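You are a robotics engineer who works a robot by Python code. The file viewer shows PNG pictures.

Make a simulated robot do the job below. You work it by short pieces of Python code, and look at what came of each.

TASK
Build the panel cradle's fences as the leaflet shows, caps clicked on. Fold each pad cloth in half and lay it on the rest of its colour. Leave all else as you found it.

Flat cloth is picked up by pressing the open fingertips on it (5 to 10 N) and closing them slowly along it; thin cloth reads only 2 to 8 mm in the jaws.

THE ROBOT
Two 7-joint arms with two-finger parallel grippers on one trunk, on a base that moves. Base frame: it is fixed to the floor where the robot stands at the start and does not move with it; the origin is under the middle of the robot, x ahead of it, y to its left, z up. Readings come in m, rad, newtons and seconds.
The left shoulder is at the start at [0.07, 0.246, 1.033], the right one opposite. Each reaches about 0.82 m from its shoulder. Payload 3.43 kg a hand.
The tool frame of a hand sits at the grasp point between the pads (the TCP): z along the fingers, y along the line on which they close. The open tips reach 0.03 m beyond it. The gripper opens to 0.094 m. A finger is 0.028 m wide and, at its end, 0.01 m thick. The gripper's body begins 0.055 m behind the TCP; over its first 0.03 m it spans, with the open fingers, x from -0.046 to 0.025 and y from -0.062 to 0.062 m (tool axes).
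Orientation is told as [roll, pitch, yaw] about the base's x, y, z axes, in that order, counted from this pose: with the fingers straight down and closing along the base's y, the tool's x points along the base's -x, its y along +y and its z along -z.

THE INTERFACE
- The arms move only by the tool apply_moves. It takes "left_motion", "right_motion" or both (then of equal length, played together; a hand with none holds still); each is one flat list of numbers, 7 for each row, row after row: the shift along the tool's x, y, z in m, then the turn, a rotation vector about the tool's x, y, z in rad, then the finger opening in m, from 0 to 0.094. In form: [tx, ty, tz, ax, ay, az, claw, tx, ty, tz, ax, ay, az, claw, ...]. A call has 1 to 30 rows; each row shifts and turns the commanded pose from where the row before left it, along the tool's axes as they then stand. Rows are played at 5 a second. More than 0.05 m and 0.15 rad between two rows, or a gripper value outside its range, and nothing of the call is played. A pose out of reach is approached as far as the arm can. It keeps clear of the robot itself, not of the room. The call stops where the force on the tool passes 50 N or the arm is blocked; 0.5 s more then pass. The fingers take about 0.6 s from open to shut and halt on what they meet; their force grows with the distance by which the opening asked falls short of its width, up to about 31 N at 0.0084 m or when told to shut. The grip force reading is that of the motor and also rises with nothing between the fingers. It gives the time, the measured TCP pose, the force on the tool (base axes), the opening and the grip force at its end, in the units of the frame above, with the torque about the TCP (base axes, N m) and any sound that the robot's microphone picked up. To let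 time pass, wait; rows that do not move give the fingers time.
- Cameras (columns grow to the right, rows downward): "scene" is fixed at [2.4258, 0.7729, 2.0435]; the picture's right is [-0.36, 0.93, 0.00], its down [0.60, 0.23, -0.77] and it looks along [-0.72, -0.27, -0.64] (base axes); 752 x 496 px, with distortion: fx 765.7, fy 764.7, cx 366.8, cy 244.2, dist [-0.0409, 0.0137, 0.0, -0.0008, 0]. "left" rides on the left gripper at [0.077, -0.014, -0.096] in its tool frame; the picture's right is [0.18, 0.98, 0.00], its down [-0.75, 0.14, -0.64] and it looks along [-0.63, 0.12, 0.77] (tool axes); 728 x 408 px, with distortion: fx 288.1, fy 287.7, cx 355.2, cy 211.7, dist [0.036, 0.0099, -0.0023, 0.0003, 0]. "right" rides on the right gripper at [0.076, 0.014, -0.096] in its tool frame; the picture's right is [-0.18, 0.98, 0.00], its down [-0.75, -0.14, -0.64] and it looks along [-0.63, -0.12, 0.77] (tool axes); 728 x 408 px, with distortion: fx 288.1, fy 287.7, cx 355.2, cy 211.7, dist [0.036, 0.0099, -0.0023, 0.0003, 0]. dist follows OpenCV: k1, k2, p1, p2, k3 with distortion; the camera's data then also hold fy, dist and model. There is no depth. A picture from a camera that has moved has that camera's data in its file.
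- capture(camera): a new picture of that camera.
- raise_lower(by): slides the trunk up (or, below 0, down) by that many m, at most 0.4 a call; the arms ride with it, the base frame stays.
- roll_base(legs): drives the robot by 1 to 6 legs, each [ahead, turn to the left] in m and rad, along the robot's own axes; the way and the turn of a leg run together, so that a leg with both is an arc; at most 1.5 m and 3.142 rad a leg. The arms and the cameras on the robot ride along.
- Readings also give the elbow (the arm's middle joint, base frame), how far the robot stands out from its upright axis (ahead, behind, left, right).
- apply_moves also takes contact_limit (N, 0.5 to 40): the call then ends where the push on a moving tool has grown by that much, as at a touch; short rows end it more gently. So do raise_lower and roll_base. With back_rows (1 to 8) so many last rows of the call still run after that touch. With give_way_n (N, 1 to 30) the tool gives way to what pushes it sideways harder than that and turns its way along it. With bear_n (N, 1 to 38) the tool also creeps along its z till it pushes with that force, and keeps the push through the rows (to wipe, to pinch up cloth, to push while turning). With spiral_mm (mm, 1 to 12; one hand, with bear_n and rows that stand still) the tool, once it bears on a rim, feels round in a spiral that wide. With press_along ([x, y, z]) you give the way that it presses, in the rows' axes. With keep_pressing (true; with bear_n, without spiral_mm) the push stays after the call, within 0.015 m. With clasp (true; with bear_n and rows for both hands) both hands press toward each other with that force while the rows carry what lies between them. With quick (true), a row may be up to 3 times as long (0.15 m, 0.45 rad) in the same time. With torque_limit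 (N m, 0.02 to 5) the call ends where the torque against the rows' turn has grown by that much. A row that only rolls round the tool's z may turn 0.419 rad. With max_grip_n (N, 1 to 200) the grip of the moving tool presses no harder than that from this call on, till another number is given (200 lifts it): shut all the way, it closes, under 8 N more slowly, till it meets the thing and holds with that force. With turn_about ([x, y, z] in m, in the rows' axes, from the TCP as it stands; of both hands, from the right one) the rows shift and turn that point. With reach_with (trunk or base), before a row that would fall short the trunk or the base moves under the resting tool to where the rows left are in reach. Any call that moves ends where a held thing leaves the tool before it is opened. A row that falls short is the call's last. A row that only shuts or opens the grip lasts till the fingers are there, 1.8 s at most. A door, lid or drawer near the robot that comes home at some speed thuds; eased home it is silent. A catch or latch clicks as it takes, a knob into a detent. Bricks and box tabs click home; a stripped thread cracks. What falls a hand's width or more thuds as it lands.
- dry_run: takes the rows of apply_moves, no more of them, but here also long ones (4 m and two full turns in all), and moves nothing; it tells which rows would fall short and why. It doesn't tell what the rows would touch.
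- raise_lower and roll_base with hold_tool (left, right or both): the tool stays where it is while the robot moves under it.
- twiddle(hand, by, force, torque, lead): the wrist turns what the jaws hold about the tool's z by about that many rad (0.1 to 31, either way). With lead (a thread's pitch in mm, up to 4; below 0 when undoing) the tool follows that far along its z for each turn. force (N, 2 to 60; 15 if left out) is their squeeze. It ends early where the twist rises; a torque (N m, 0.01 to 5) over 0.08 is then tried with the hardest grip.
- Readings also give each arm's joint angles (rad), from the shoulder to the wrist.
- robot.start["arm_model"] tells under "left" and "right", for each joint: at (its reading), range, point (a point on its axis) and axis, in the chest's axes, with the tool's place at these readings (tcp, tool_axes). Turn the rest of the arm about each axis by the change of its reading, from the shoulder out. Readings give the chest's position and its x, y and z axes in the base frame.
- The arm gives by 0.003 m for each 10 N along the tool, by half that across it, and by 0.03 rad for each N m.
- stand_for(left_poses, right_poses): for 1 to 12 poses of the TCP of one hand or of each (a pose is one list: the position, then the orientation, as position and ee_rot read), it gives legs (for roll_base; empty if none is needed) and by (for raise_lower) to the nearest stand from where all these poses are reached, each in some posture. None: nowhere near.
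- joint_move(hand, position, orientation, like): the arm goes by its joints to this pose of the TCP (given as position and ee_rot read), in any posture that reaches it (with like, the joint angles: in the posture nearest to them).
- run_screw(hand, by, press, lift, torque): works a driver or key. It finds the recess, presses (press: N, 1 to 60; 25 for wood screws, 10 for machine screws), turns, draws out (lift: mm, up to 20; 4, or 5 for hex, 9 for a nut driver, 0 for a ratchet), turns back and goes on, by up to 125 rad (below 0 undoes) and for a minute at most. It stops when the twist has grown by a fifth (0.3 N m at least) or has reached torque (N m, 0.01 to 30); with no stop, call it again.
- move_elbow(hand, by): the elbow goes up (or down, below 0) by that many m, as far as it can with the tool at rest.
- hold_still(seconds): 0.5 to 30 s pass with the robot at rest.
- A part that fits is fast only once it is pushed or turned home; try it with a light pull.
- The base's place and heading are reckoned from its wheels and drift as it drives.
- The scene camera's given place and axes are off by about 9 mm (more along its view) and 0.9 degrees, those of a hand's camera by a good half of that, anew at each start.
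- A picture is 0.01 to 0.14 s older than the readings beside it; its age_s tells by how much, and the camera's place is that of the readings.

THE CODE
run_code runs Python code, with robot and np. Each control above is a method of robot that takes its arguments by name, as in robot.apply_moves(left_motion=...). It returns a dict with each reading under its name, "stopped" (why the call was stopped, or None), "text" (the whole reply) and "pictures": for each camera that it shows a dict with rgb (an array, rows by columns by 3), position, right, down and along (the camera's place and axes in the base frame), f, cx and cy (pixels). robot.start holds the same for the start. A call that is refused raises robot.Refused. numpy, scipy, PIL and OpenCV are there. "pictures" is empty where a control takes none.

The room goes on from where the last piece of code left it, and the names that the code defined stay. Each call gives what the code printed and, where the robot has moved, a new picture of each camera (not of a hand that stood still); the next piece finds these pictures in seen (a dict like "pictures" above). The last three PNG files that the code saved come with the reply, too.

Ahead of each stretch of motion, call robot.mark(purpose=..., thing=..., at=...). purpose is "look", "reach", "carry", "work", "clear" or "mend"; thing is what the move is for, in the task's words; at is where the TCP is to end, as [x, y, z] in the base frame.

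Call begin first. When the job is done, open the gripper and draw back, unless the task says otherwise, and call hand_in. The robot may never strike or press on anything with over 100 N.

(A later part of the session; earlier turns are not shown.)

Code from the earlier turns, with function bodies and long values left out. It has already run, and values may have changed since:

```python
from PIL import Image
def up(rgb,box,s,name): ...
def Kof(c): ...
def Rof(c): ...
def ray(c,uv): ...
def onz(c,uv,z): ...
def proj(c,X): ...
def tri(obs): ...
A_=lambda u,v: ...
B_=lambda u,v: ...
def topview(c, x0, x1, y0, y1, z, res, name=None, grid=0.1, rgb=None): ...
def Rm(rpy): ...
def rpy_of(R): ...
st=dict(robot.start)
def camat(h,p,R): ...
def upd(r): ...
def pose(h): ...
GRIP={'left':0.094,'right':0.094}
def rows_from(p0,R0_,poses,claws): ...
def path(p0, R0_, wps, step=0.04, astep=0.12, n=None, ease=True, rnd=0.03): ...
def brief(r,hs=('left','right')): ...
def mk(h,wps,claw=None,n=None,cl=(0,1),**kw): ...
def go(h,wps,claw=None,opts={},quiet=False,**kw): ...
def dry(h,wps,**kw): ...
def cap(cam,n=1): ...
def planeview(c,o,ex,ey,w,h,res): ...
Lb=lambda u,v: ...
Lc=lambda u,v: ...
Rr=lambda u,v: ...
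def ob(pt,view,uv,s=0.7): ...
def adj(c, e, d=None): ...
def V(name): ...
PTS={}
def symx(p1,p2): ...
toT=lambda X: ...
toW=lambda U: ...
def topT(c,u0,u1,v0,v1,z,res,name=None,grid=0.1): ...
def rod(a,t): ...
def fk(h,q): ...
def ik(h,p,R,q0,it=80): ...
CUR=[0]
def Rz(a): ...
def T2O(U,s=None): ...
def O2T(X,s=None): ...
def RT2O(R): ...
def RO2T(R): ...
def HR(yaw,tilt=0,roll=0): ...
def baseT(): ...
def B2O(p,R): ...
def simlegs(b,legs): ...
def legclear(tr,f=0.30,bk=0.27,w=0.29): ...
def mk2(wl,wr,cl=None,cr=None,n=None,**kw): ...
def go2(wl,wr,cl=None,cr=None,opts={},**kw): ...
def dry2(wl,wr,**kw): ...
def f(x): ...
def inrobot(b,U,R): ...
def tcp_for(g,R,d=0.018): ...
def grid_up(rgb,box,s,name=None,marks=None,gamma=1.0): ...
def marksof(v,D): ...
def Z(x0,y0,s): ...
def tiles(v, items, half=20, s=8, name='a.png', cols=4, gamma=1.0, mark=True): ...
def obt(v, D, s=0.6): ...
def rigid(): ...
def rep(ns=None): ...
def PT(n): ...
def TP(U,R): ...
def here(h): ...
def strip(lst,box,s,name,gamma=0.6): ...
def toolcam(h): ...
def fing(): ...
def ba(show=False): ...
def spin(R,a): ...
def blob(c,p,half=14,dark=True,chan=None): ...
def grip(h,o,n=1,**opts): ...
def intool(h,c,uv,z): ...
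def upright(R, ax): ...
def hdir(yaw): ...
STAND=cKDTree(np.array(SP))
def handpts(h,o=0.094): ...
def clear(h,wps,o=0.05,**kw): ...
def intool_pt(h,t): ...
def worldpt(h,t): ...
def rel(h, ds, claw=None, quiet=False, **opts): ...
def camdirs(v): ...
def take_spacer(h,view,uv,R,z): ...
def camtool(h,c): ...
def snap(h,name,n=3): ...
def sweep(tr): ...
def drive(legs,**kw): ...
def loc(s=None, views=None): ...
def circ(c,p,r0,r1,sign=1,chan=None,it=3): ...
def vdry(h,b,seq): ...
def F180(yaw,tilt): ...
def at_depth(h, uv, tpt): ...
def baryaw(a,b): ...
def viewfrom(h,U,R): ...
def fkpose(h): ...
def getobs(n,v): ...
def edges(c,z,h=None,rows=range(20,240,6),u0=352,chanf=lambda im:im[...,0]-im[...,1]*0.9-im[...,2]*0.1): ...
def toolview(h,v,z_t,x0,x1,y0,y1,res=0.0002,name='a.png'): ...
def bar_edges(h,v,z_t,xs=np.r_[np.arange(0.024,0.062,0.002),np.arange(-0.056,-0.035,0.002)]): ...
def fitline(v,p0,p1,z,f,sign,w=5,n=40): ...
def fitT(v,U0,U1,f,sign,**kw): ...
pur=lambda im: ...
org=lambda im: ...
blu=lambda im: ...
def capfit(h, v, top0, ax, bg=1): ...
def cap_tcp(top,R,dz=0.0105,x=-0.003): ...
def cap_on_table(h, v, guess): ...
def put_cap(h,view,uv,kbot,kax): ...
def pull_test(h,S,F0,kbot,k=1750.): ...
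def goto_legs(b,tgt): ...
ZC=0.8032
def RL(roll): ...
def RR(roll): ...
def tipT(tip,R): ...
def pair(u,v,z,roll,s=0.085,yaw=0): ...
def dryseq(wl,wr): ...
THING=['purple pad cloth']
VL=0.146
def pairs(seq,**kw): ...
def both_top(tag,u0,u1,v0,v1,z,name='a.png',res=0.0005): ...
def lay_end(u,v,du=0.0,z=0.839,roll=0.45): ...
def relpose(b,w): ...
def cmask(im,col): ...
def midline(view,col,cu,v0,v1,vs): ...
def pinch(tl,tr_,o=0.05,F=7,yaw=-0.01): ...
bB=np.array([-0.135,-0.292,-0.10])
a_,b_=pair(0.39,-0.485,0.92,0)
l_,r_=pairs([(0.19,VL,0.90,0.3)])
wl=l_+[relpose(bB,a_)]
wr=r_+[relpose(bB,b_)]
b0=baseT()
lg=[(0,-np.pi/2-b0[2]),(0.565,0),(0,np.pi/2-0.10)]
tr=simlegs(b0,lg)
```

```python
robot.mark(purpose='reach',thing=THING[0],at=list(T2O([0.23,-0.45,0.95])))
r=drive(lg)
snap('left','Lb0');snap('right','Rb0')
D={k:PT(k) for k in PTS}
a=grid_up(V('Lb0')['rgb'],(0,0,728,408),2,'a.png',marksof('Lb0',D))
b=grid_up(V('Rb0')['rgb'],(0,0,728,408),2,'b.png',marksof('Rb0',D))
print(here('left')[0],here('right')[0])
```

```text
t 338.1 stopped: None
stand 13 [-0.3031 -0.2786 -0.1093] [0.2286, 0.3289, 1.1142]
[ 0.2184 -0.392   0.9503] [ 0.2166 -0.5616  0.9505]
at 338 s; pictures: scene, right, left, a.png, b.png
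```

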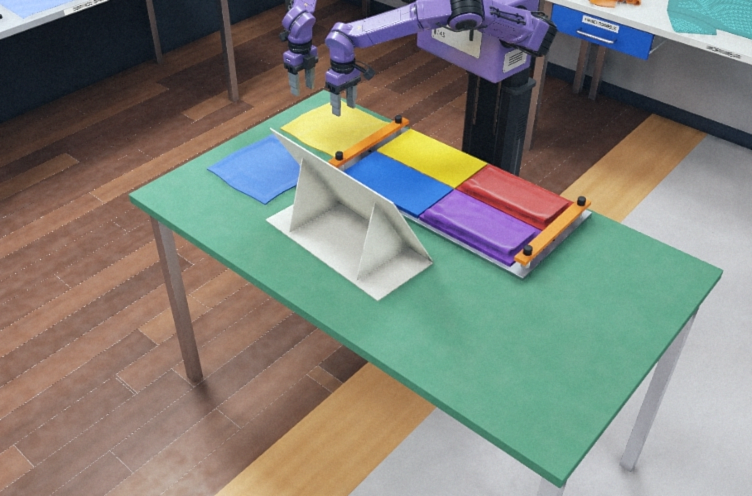

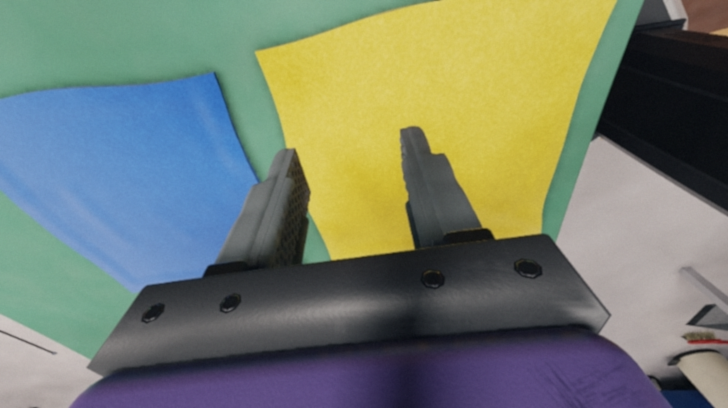

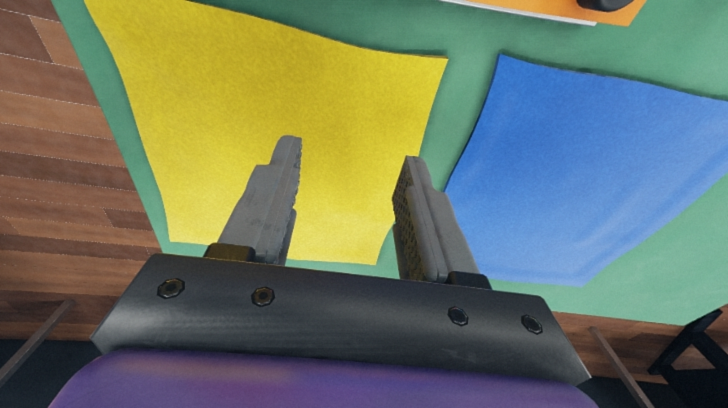

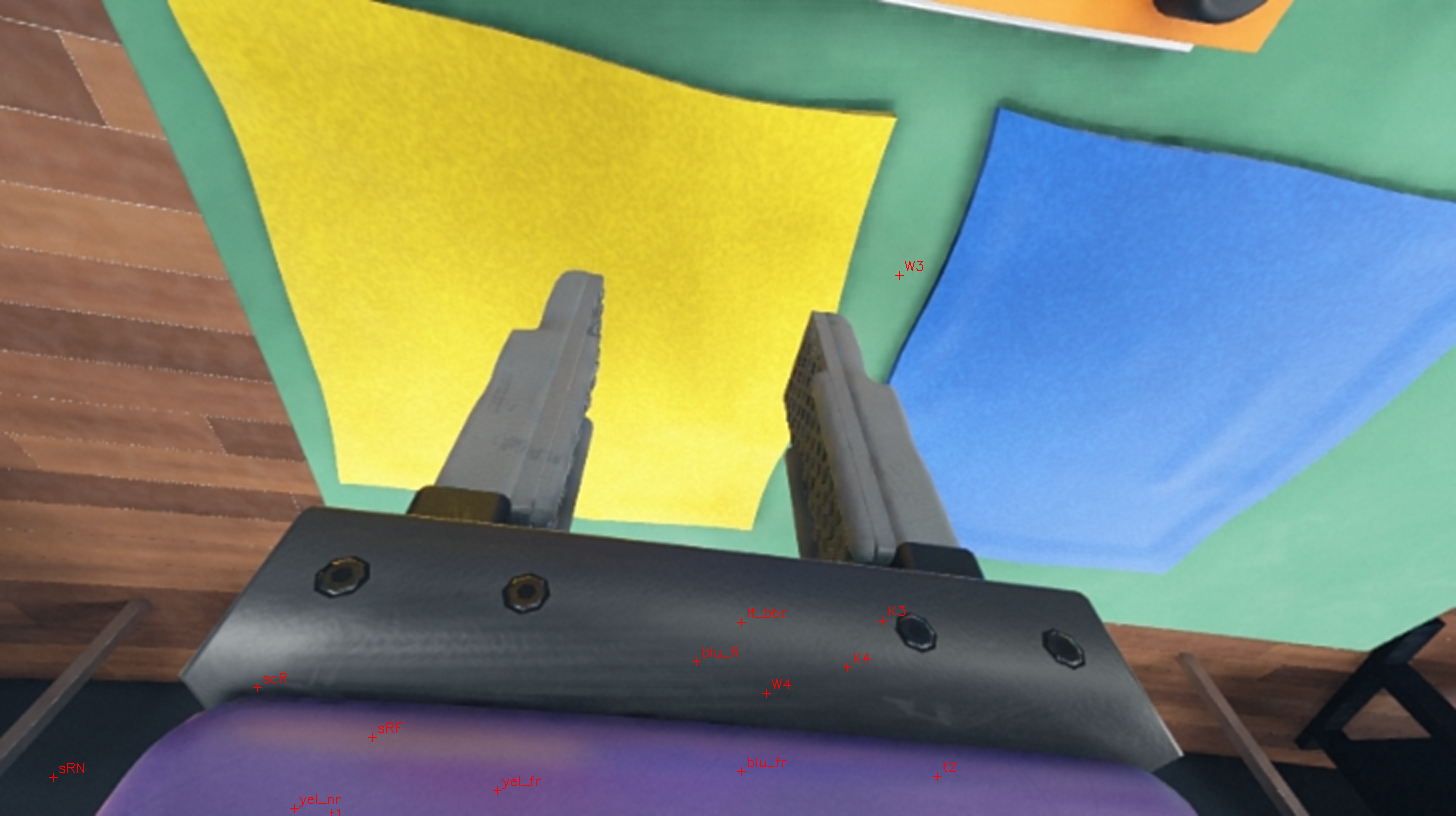

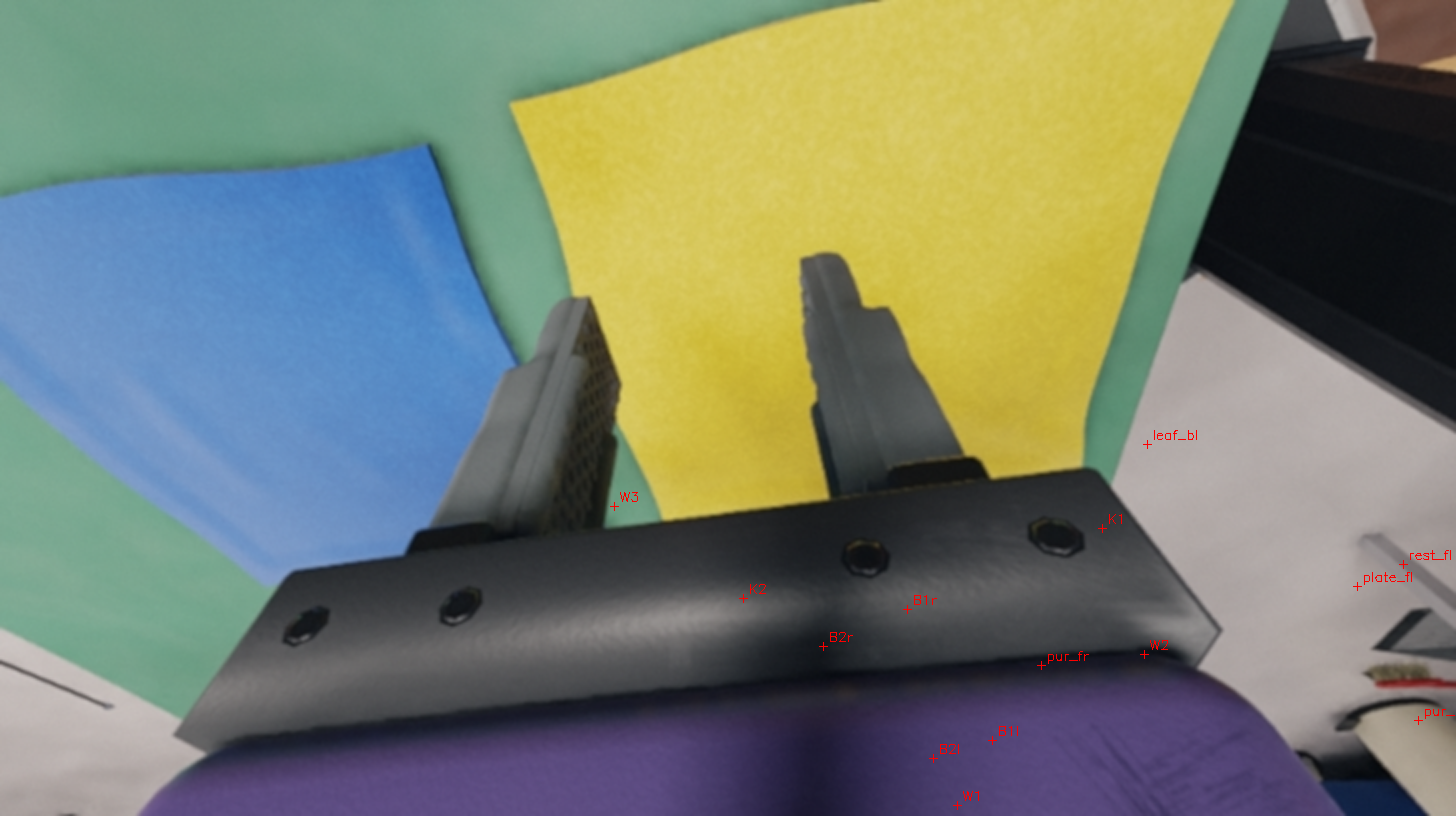

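```python
a=grid_up(V('Lb0')['rgb'],(0,0,728,408),2,'a.png',marksof('Lb0',PTS))
b=grid_up(V('Rb0')['rgb'],(0,0,728,408),2,'b.png',marksof('Rb0',PTS))
```

```text
at 338 s; pictures: a.png, b.png
```

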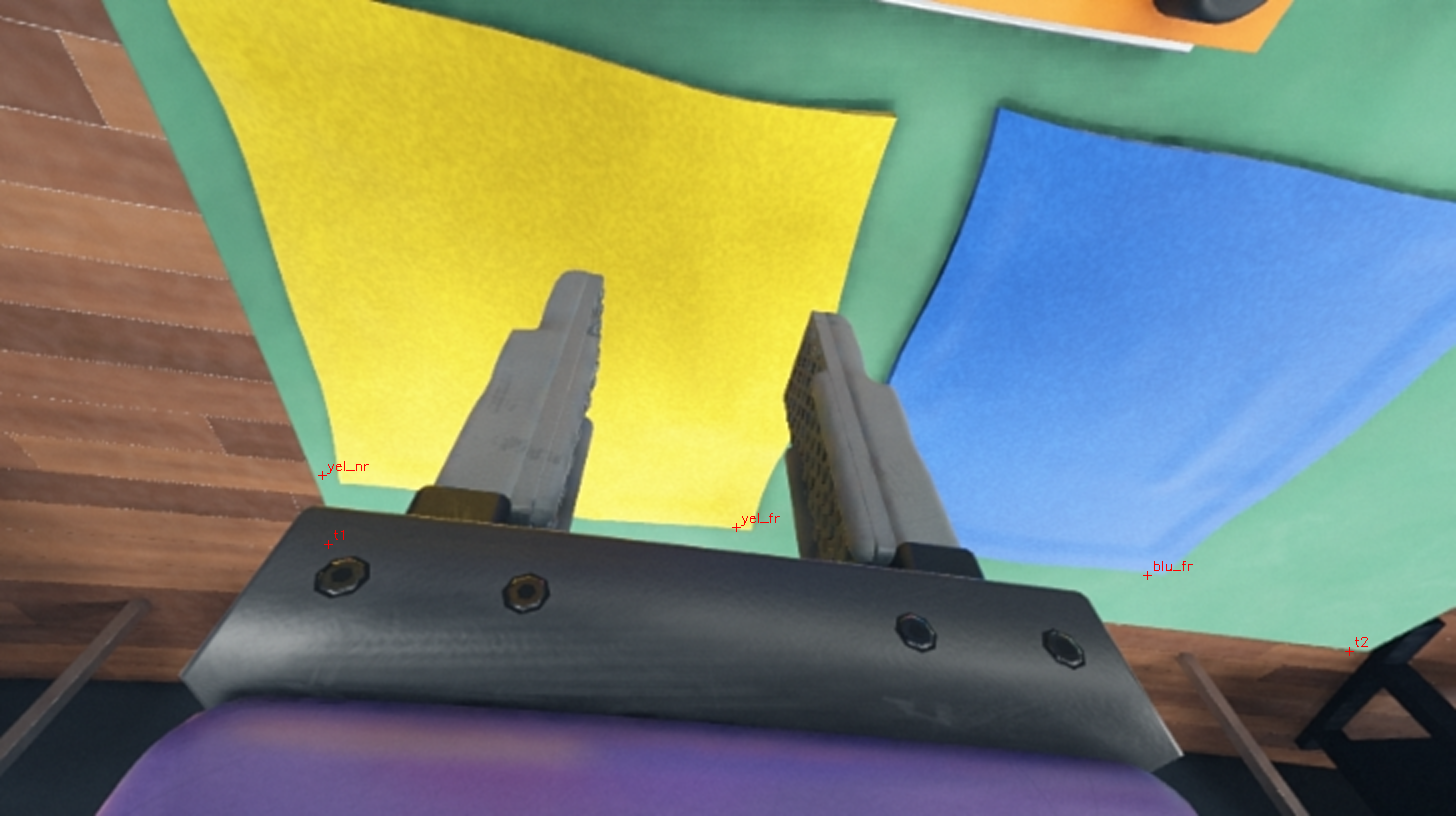

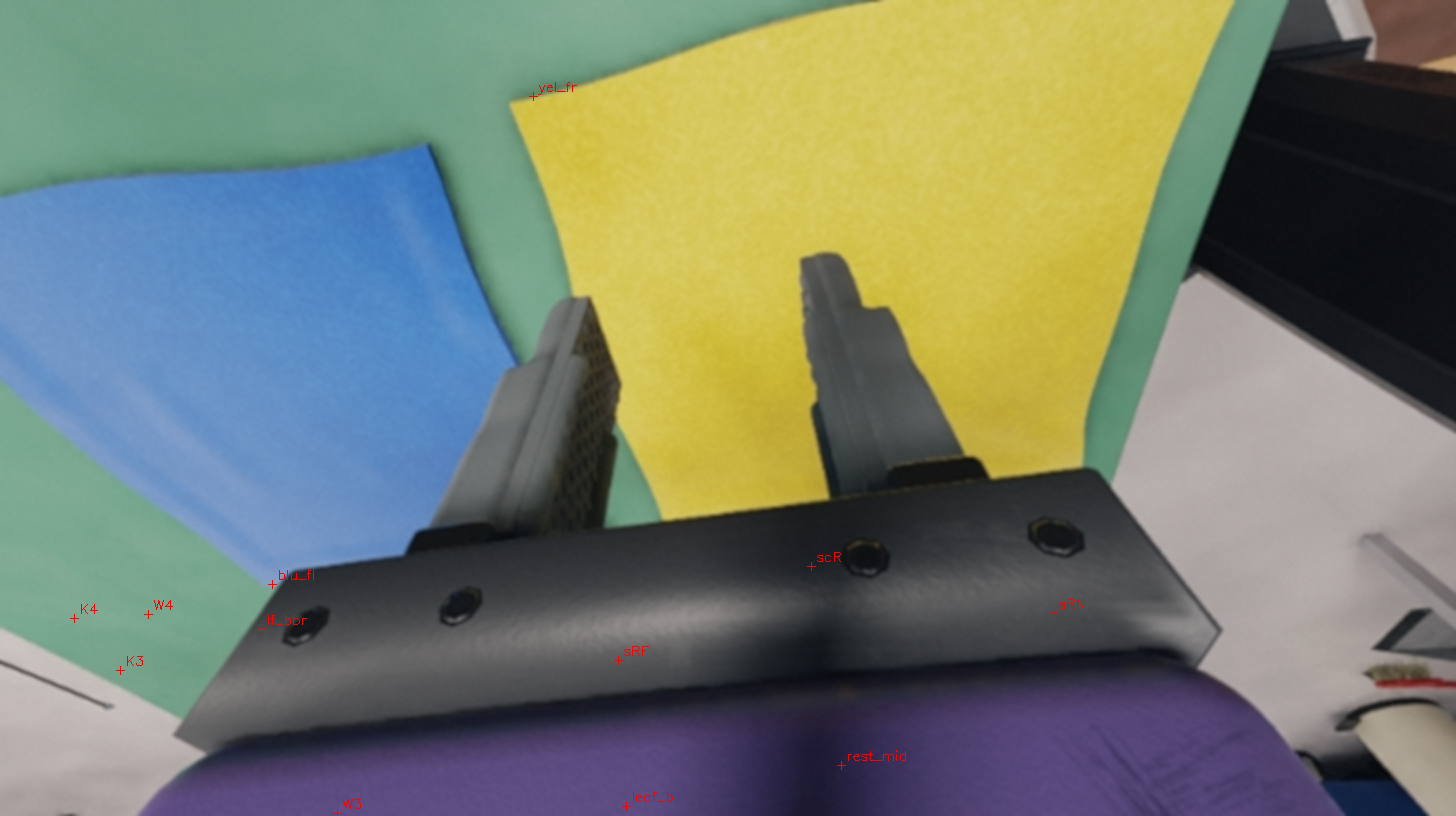

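```python
z=Z(0,0,2)
ob('yel_nr','Lb0',z(340,483),1);ob('yel_fr','Lb0',z(752,529),1);ob('blu_fr','Lb0',z(1166,572),1.2);ob('t2','Lb0',z(1368,650),1.5);ob('yel_fr','Rb0',z(510,102),1)
loc()
print(here('left')[0],here('right')[0],bB)
a=topT(V('Lb0'),0,0.62,-0.68,-0.26,ZC,0.0007,None,0.05);b=topT(V('Rb0'),0,0.62,-0.68,-0.26,ZC,0.0007,None,0.05);Image.fromarray(np.hstack([a,b])).save('a.png')
print({k:v for k,v in st.items() if 'stand' in k.lower() or 'elbow' in k})
```

```text
loc [-0.0143 -0.0088  0.0348] cost 2.0 [-0.308  -0.2706 -0.1232]
[ 0.2119 -0.3913  0.9503] [ 0.2078 -0.5608  0.9505] [-0.135 -0.292 -0.1  ]
{'left_elbow': [0.603, 0.332, 1.2459], 'right_elbow': [0.262, -0.19, 1.164], 'stands out': [0.6, 0.27, 0.31, 0.51]}
at 338 s; pictures: a.png
```

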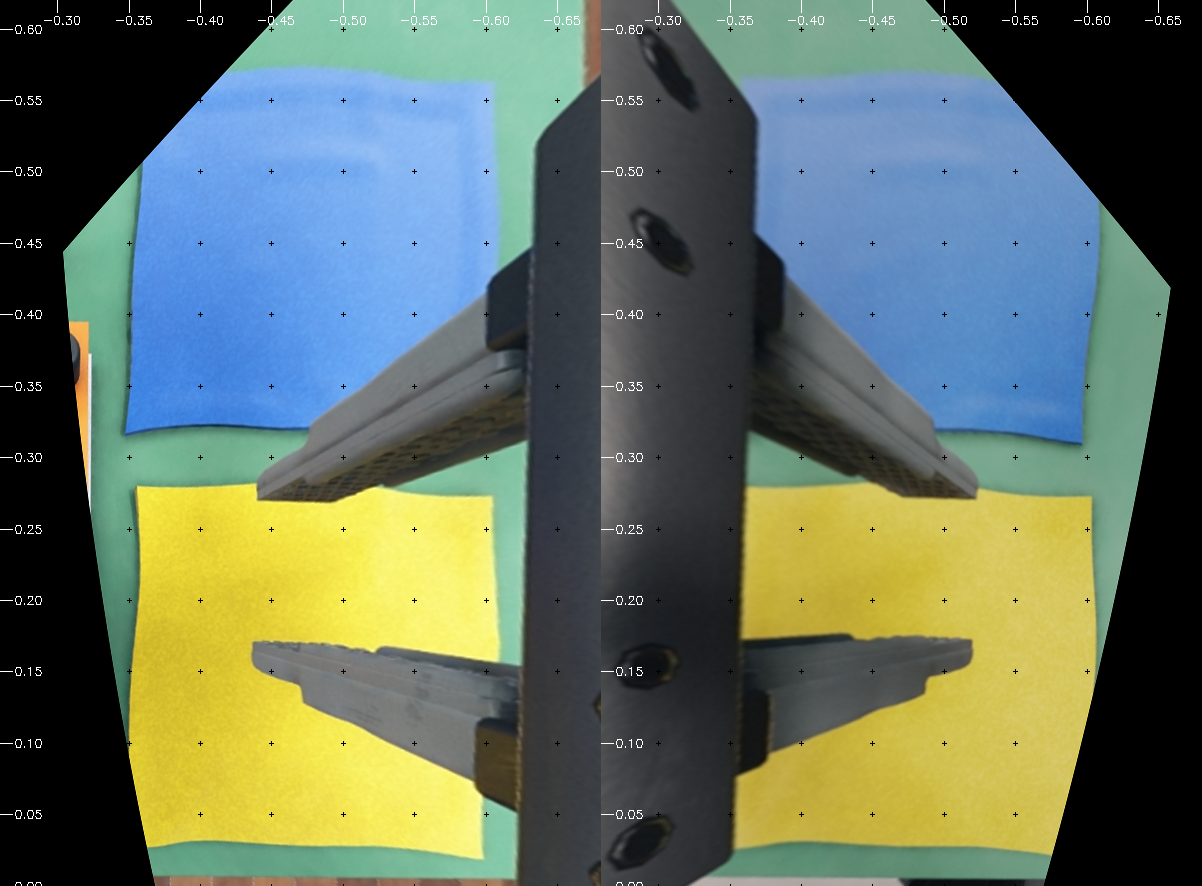

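```python
b0=baseT();lg=[(0.174,0.022)]
tr=simlegs(b0,lg);print(type(tr));
try:
    sweep(tr);print(tr[-1])
except Exception as e: print(e)
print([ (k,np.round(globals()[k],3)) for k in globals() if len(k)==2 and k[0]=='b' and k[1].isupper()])
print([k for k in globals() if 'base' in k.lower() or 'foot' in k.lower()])
```

```text
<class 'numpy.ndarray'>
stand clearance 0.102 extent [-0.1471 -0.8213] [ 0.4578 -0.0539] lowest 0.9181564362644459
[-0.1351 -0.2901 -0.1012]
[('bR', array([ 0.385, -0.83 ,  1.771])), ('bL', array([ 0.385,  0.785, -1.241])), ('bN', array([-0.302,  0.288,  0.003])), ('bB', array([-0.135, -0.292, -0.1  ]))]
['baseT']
at 338 s; pictures: none, as the robot has not moved
```

```python
robot.mark(purpose='reach',thing=THING[0],at=list(T2O([0.39,-0.485,0.95])))
r=drive(lg)
snap('left','Lb1');snap('right','Rb1')
a=grid_up(V('Lb1')['rgb'],(0,0,728,408),2,'a.png',marksof('Lb1',PTS))
b=grid_up(V('Rb1')['rgb'],(0,0,728,408),2,'b.png',marksof('Rb1',PTS))
print(here('left')[0],here('right')[0])
```

```text
t 340.0 stopped: None
stand 14 [-0.1384 -0.2915 -0.1082] [0.3797, 0.2436, 1.1141]
[ 0.3865 -0.4006  0.9493] [ 0.3858 -0.5703  0.9496]
at 340 s; pictures: scene, right, left, a.png, b.png
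```

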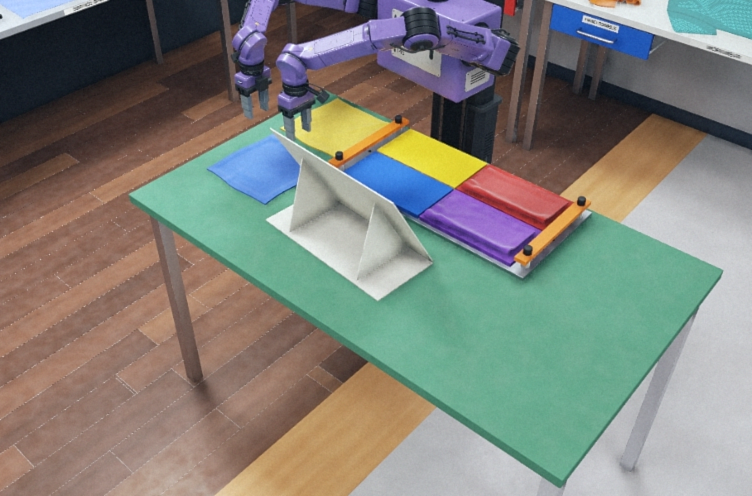

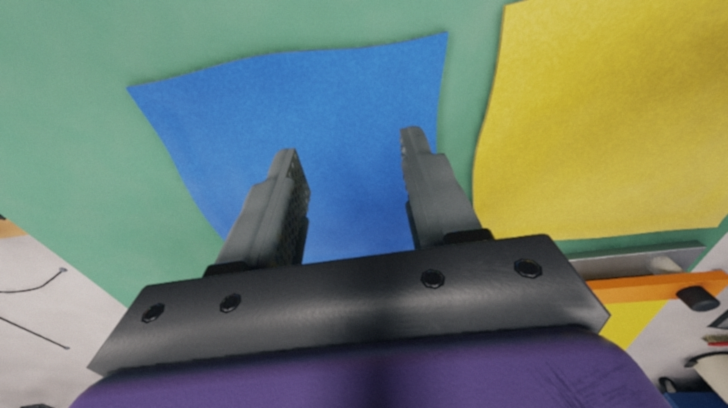

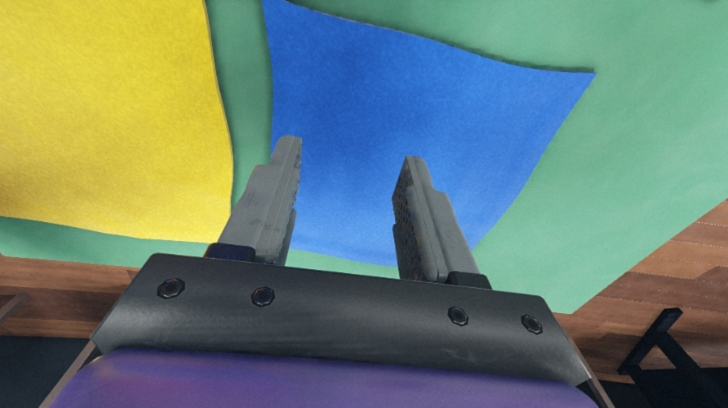

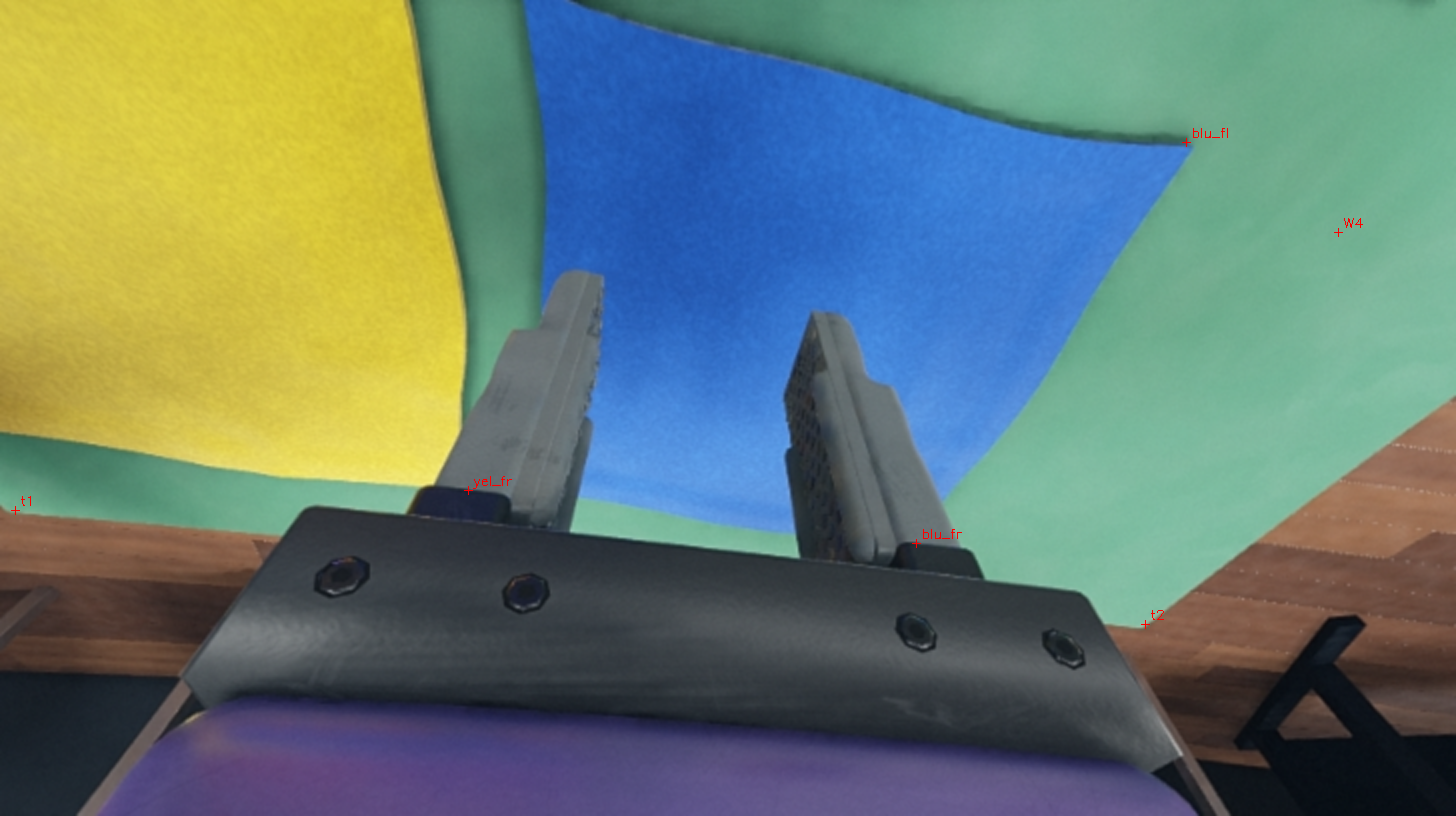

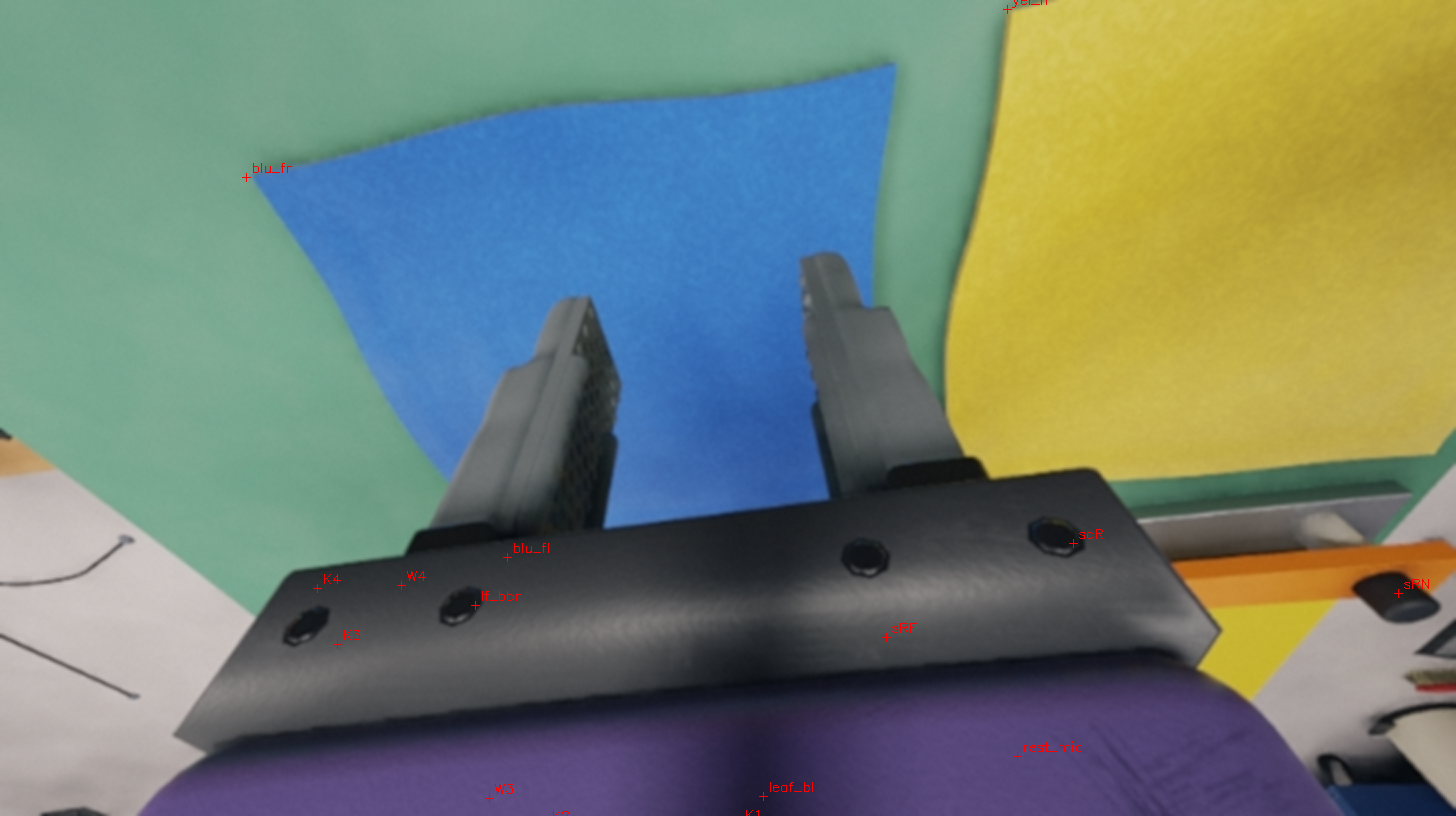

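```python
z=Z(0,0,2)
ob('blu_fl','Lb1',z(1192,146),1);ob('t2','Lb1',z(1145,627),1.5);ob('blu_fr','Rb1',z(252,175),1);ob('yel_fr','Rb1',z(1008,11),1)
loc()
a=topT(V('Lb1'),0.28,0.62,-0.65,-0.30,ZC,0.0005,None,0.05);b=topT(V('Rb1'),0.28,0.62,-0.65,-0.30,ZC,0.0005,None,0.05);Image.fromarray(np.hstack([a,b])).save('a.png')
mL=midline('Lb1','blue',0.44,-0.65,-0.32,[-0.37,-0.385,-0.40,-0.415])
mR=midline('Rb1','blue',0.44,-0.65,-0.32,[-0.545,-0.56,-0.575,-0.59])
```

```text
loc [-0.0154 -0.0137  0.0408] cost 4.7 [-0.14   -0.2949 -0.1023]
Lb1 [[0.317, 0.5675], [0.3195, 0.5675], [0.3205, 0.568], [0.321, 0.5685]] mid 0.4437 v ends -0.3535 -0.6085
Rb1 [[0.3165, 0.5625], [0.3145, 0.561], [0.3125, 0.561], [0.31, 0.561]] mid 0.4374 v ends -0.3675 -0.6075
at 340 s; pictures: a.png
```

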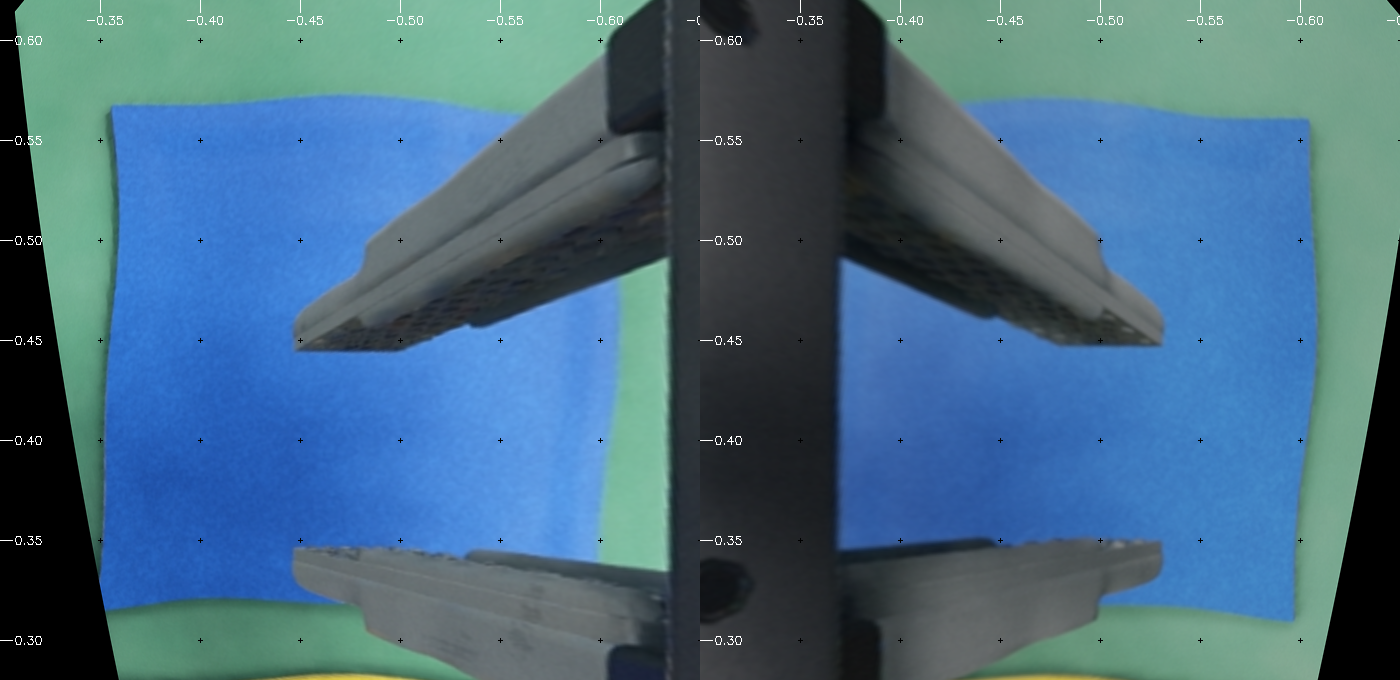

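```python
VR=-0.140;vc=-0.481;yw=-0.028;uc=0.441
wl,wr=pairs([(uc,vc,0.85,0),(uc,vc,0.8045,0)],yaw=yw)
print('descent',clear('left',wl,0.05,step=0.02))
dry2(wl,wr,step=0.025)
seq=[(uc,vc,0.8045,0),(uc,vc,0.90,0),(uc-0.01,vc,1.005,0),(0.30,-0.38,1.0,0.15),(0.20,-0.21,0.995,0.4),(0.165,VR,0.965,0.45),(0.185,VR,0.93,0.45),(0.245,VR,0.885,0.45),(0.29,VR,0.855,0.45),(0.325,VR,0.84,0.45)]
wl,wr=pairs(seq)
print('L',clear('left',wl,0.008,step=0.03))
print('R',clear('right',wr,0.008,step=0.03))
dryseq(wl,wr)
S=STAND.data;print(S.min(0),S.max(0))
print(st['left_elbow'],O2T(st['left_elbow']))
```

```text
descent [0.098, 0.087, 0.078, 0.072, 0.057, 0.044, 0.035, 0.03]
7 rows; every row is in reach
L [0.096, 0.083, 0.075, 0.054, 0.044, 0.05, 0.064, 0.07, 0.074, 0.081, 0.091, 0.098, 0.106, 0.118, 0.134, 0.152, 0.167, 0.18, 0.188, 0.199, 0.21, 0.222, 0.232, 0.241, 0.248, 0.25, 0.24, 0.217, 0.188, 0.159, 0.13, 0.101, 0.071, 0.057]
R [0.23, 0.225, 0.222, 0.217, 0.213, 0.214, 0.218, 0.218, 0.218, 0.22, 0.222, 0.219, 0.213, 0.207, 0.203, 0.203, 0.204, 0.202, 0.2, 0.202, 0.207, 0.216, 0.226, 0.233, 0.238, 0.24, 0.23, 0.206, 0.178, 0.149, 0.12, 0.09, 0.061, 0.046]
every row is in reach
[ 0.4201 -0.3056  0.8   ] [0.6355 0.1267 1.057 ]
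[0.752, 0.255, 1.245] [ 0.201 -0.139  1.245]
at 340 s; pictures: scene
```

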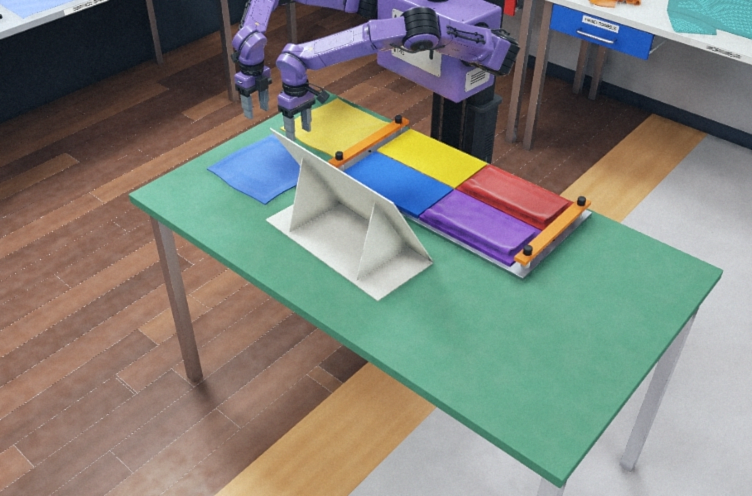

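```python
def pinch2(u,v,yaw,o=0.05,F=7):
    robot.mark(purpose='reach',thing=THING[0],at=list(T2O([u,v,0.8345])))
    wl,wr=pairs([(u,v,0.85,0),(u,v,0.8045,0)],yaw=yaw)
    r=go2(wl,wr,[o,o],[o,o],step=0.022,rnd=0.02) if False else go2(wl,wr,o,o,step=0.022,rnd=0.02)
    if r['stopped']: return False
    cs=[o]*3+list(np.arange(o-0.005,0.011,-0.005))+[0.008,0.0,0.0]
    rows=[]
    for c in cs: rows+=[0,0,0,0,0,0,float(c)]
    robot.mark(purpose='work',thing=THING[0],at=list(T2O([u,v,1.03])))
    r=upd(robot.apply_moves(left_motion=rows,right_motion=rows,bear_n=F));GRIP['left']=GRIP['right']=0.0;brief(r)
    return st['left_opening']>0.002 and st['right_opening']>0.002
okk=pinch2(uc,vc,yw)
print(okk,here('left')[0],here('right')[0])
```

```text
t 342.1 stopped: None
  left [ 0.8735 -0.076   0.8359] [-0.002  0.002 -2.002] F [0.6, 0.6, 0.3] T [-0.05, 0.07, -0.01] open 0.0502 gf 0.2
  right [ 0.8029 -0.231   0.8359] [-0.002  0.     1.14 ] F [1.0, 0.2, 0.3] T [0.03, 0.14, 0.0] open 0.0497 gf 0.0
  > left joints allow a turn about the tool's z of: [2.793, -2.443]
  > right joints allow a turn about the tool's z of: [1.396, -4.712]
t 349.9 stopped: None
  left [ 0.8711 -0.0751  0.8341] [ 0.002 -0.002 -2.002] F [-2.6, 0.1, 7.0] T [0.09, 0.1, -0.03] open 0.0088 gf 5.7
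  right [ 0.8013 -0.2293  0.8338] [-0.009  0.     1.136] F [-0.9, -0.4, 7.7] T [0.04, 0.23, 0.02] open 0.0057 gf 21.6
  > left joints allow a turn about the tool's z of: [2.793, -2.269]
  > right joints allow a turn about the tool's z of: [1.396, -4.712]
True [ 0.4397 -0.3962  0.8341] [ 0.4357 -0.5655  0.8338]
at 350 s; pictures: scene, right, left
```

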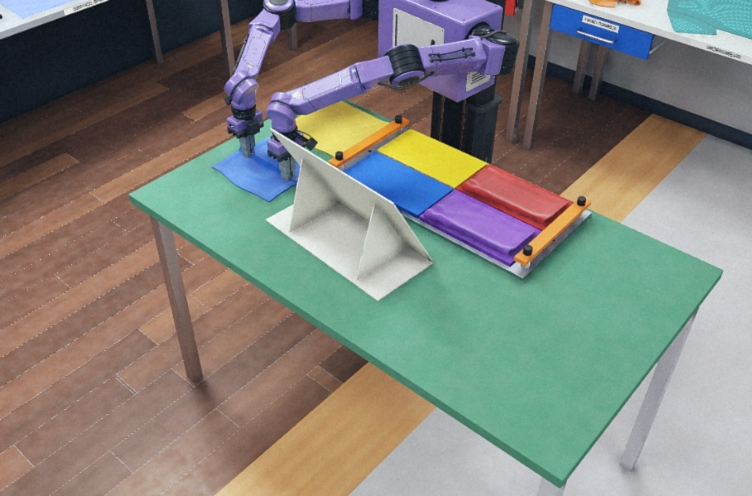

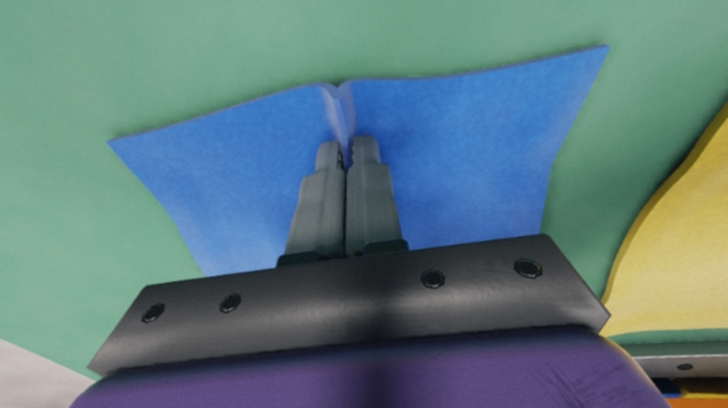

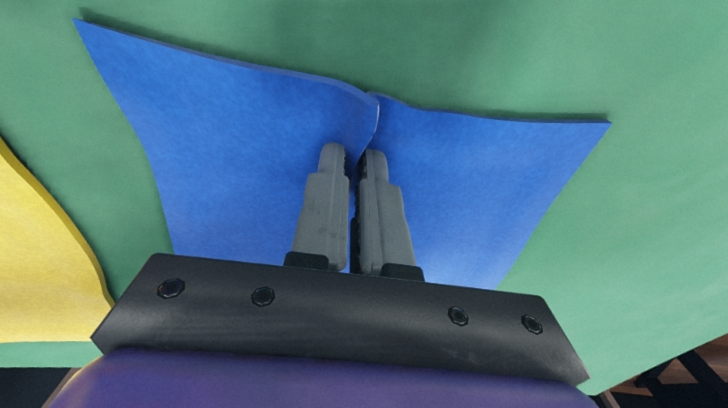

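```python
wl,wr=pairs([(0.439,vc,0.87,0),(0.43,vc,1.005,0)],yaw=yw)
print(clear('left',wl,0.008,step=0.03))
r=go2(wl,wr,step=0.03,rnd=0.02)
Sx=cap('scene',3);grid_up(Sx['rgb'],(180,10,460,230),4,'b.png');
```

```text
[0.039, 0.052, 0.065, 0.073, 0.077, 0.084, 0.093, 0.098]
t 352.1 stopped: None
  left [ 0.8666 -0.0733  1.0312] [ 0.    -0.002 -2.004] F [-0.6, -1.0, 0.1] T [-0.03, -0.03, -0.02] open 0.0047 gf 29.1
  right [ 0.7964 -0.2281  1.0307] [ 0.005 -0.002  1.145] F [1.5, 1.5, -0.8] T [-0.01, 0.12, -0.02] open 0.0049 gf 19.6
  > left joints allow a turn about the tool's z of: [3.142, -1.92]
  > right joints allow a turn about the tool's z of: [1.571, -4.363]
at 354 s; pictures: scene, right, left, b.png
```

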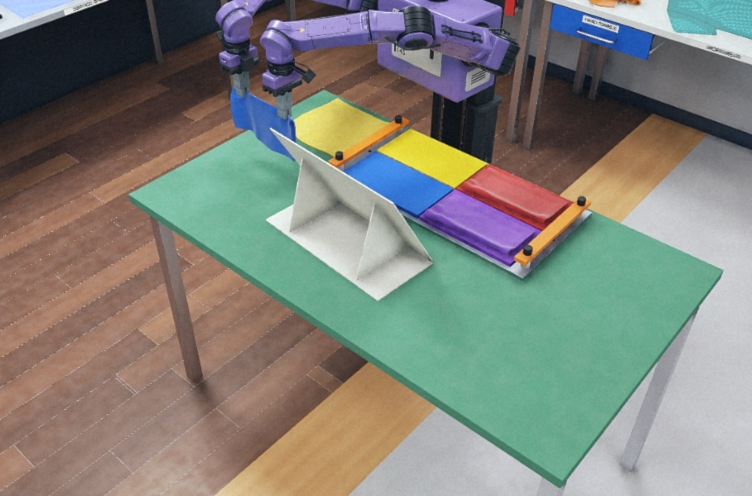

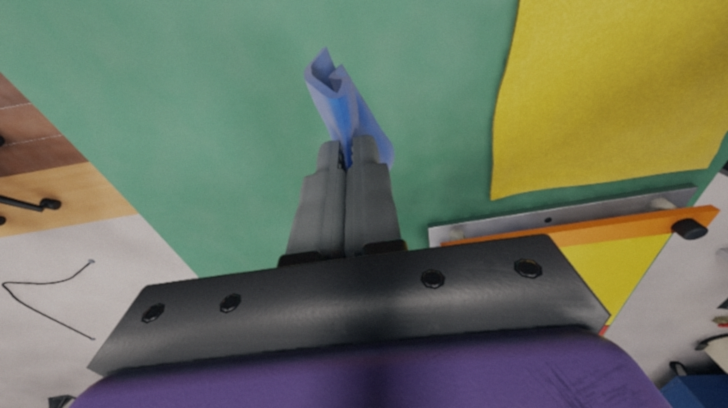

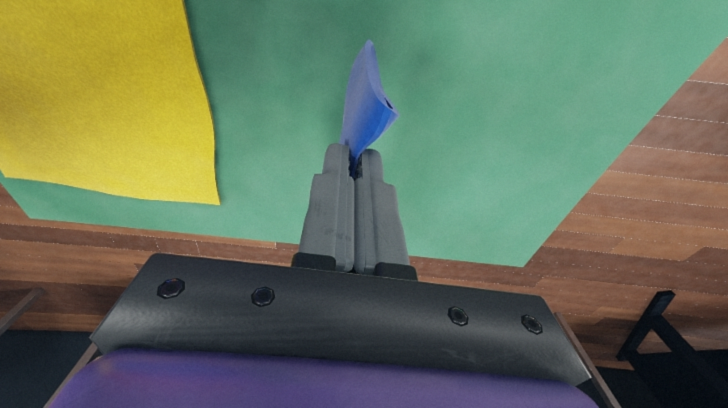

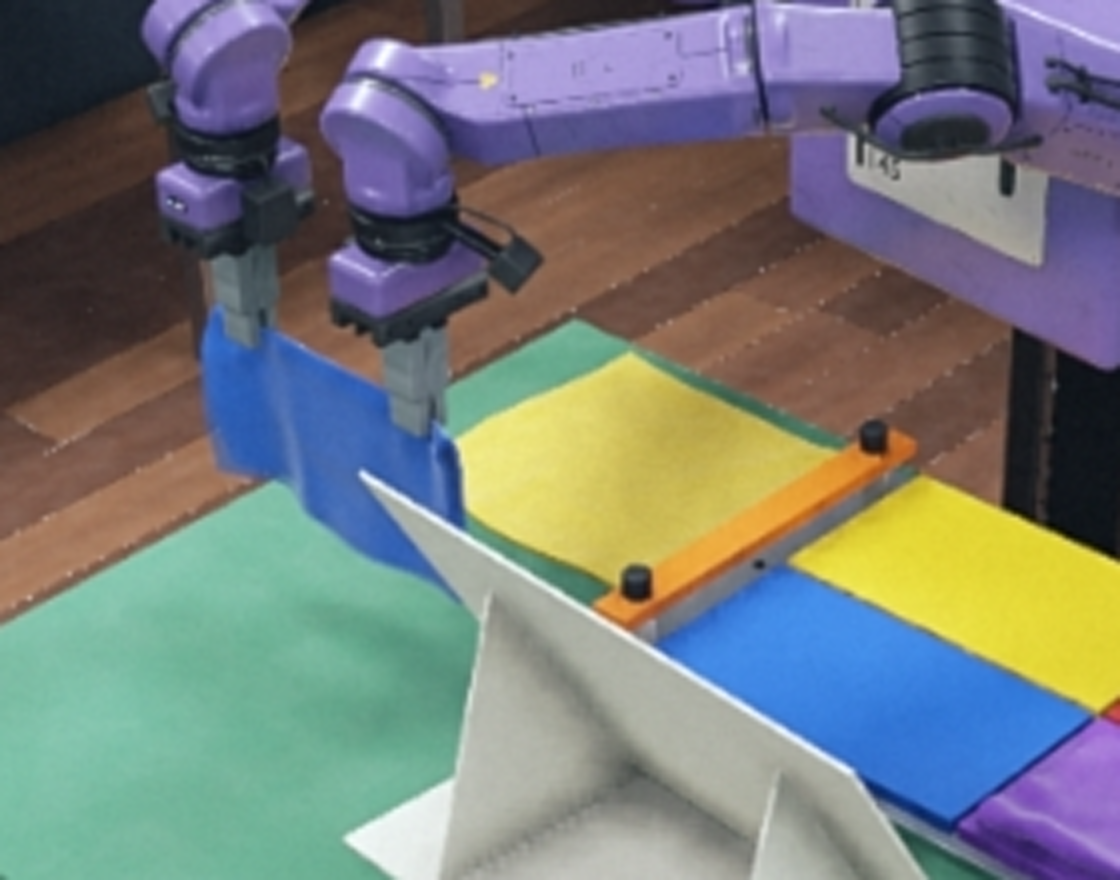

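```python
snap('left','Lb2');snap('right','Rb2')
grid_up(V('Rb2')['rgb'],(400,150,728,340),4,'a.png',marksof('Rb2',PTS))
seq=[(0.30,-0.38,1.003,0.15),(0.20,-0.21,0.995,0.4),(0.165,VR,0.965,0.45),(0.185,VR,0.93,0.45),(0.245,VR,0.885,0.45),(0.29,VR,0.855,0.45),(0.325,VR,0.84,0.45)]
wl,wr=pairs(seq)
print('L',clear('left',wl,0.008,step=0.03,rnd=0.02))
print('R',clear('right',wr,0.008,step=0.03,rnd=0.02))
dry2(wl,wr,step=0.03,rnd=0.02);
```

```text
L [0.097, 0.104, 0.117, 0.133, 0.152, 0.169, 0.181, 0.189, 0.2, 0.211, 0.222, 0.233, 0.242, 0.248, 0.253, 0.243, 0.217, 0.188, 0.159, 0.13, 0.101, 0.071, 0.057]
R [0.221, 0.212, 0.206, 0.204, 0.204, 0.206, 0.203, 0.201, 0.203, 0.209, 0.217, 0.226, 0.233, 0.238, 0.242, 0.232, 0.206, 0.177, 0.148, 0.119, 0.09, 0.061, 0.046]
23 rows; every row is in reach
at 356 s; pictures: scene, a.png
```

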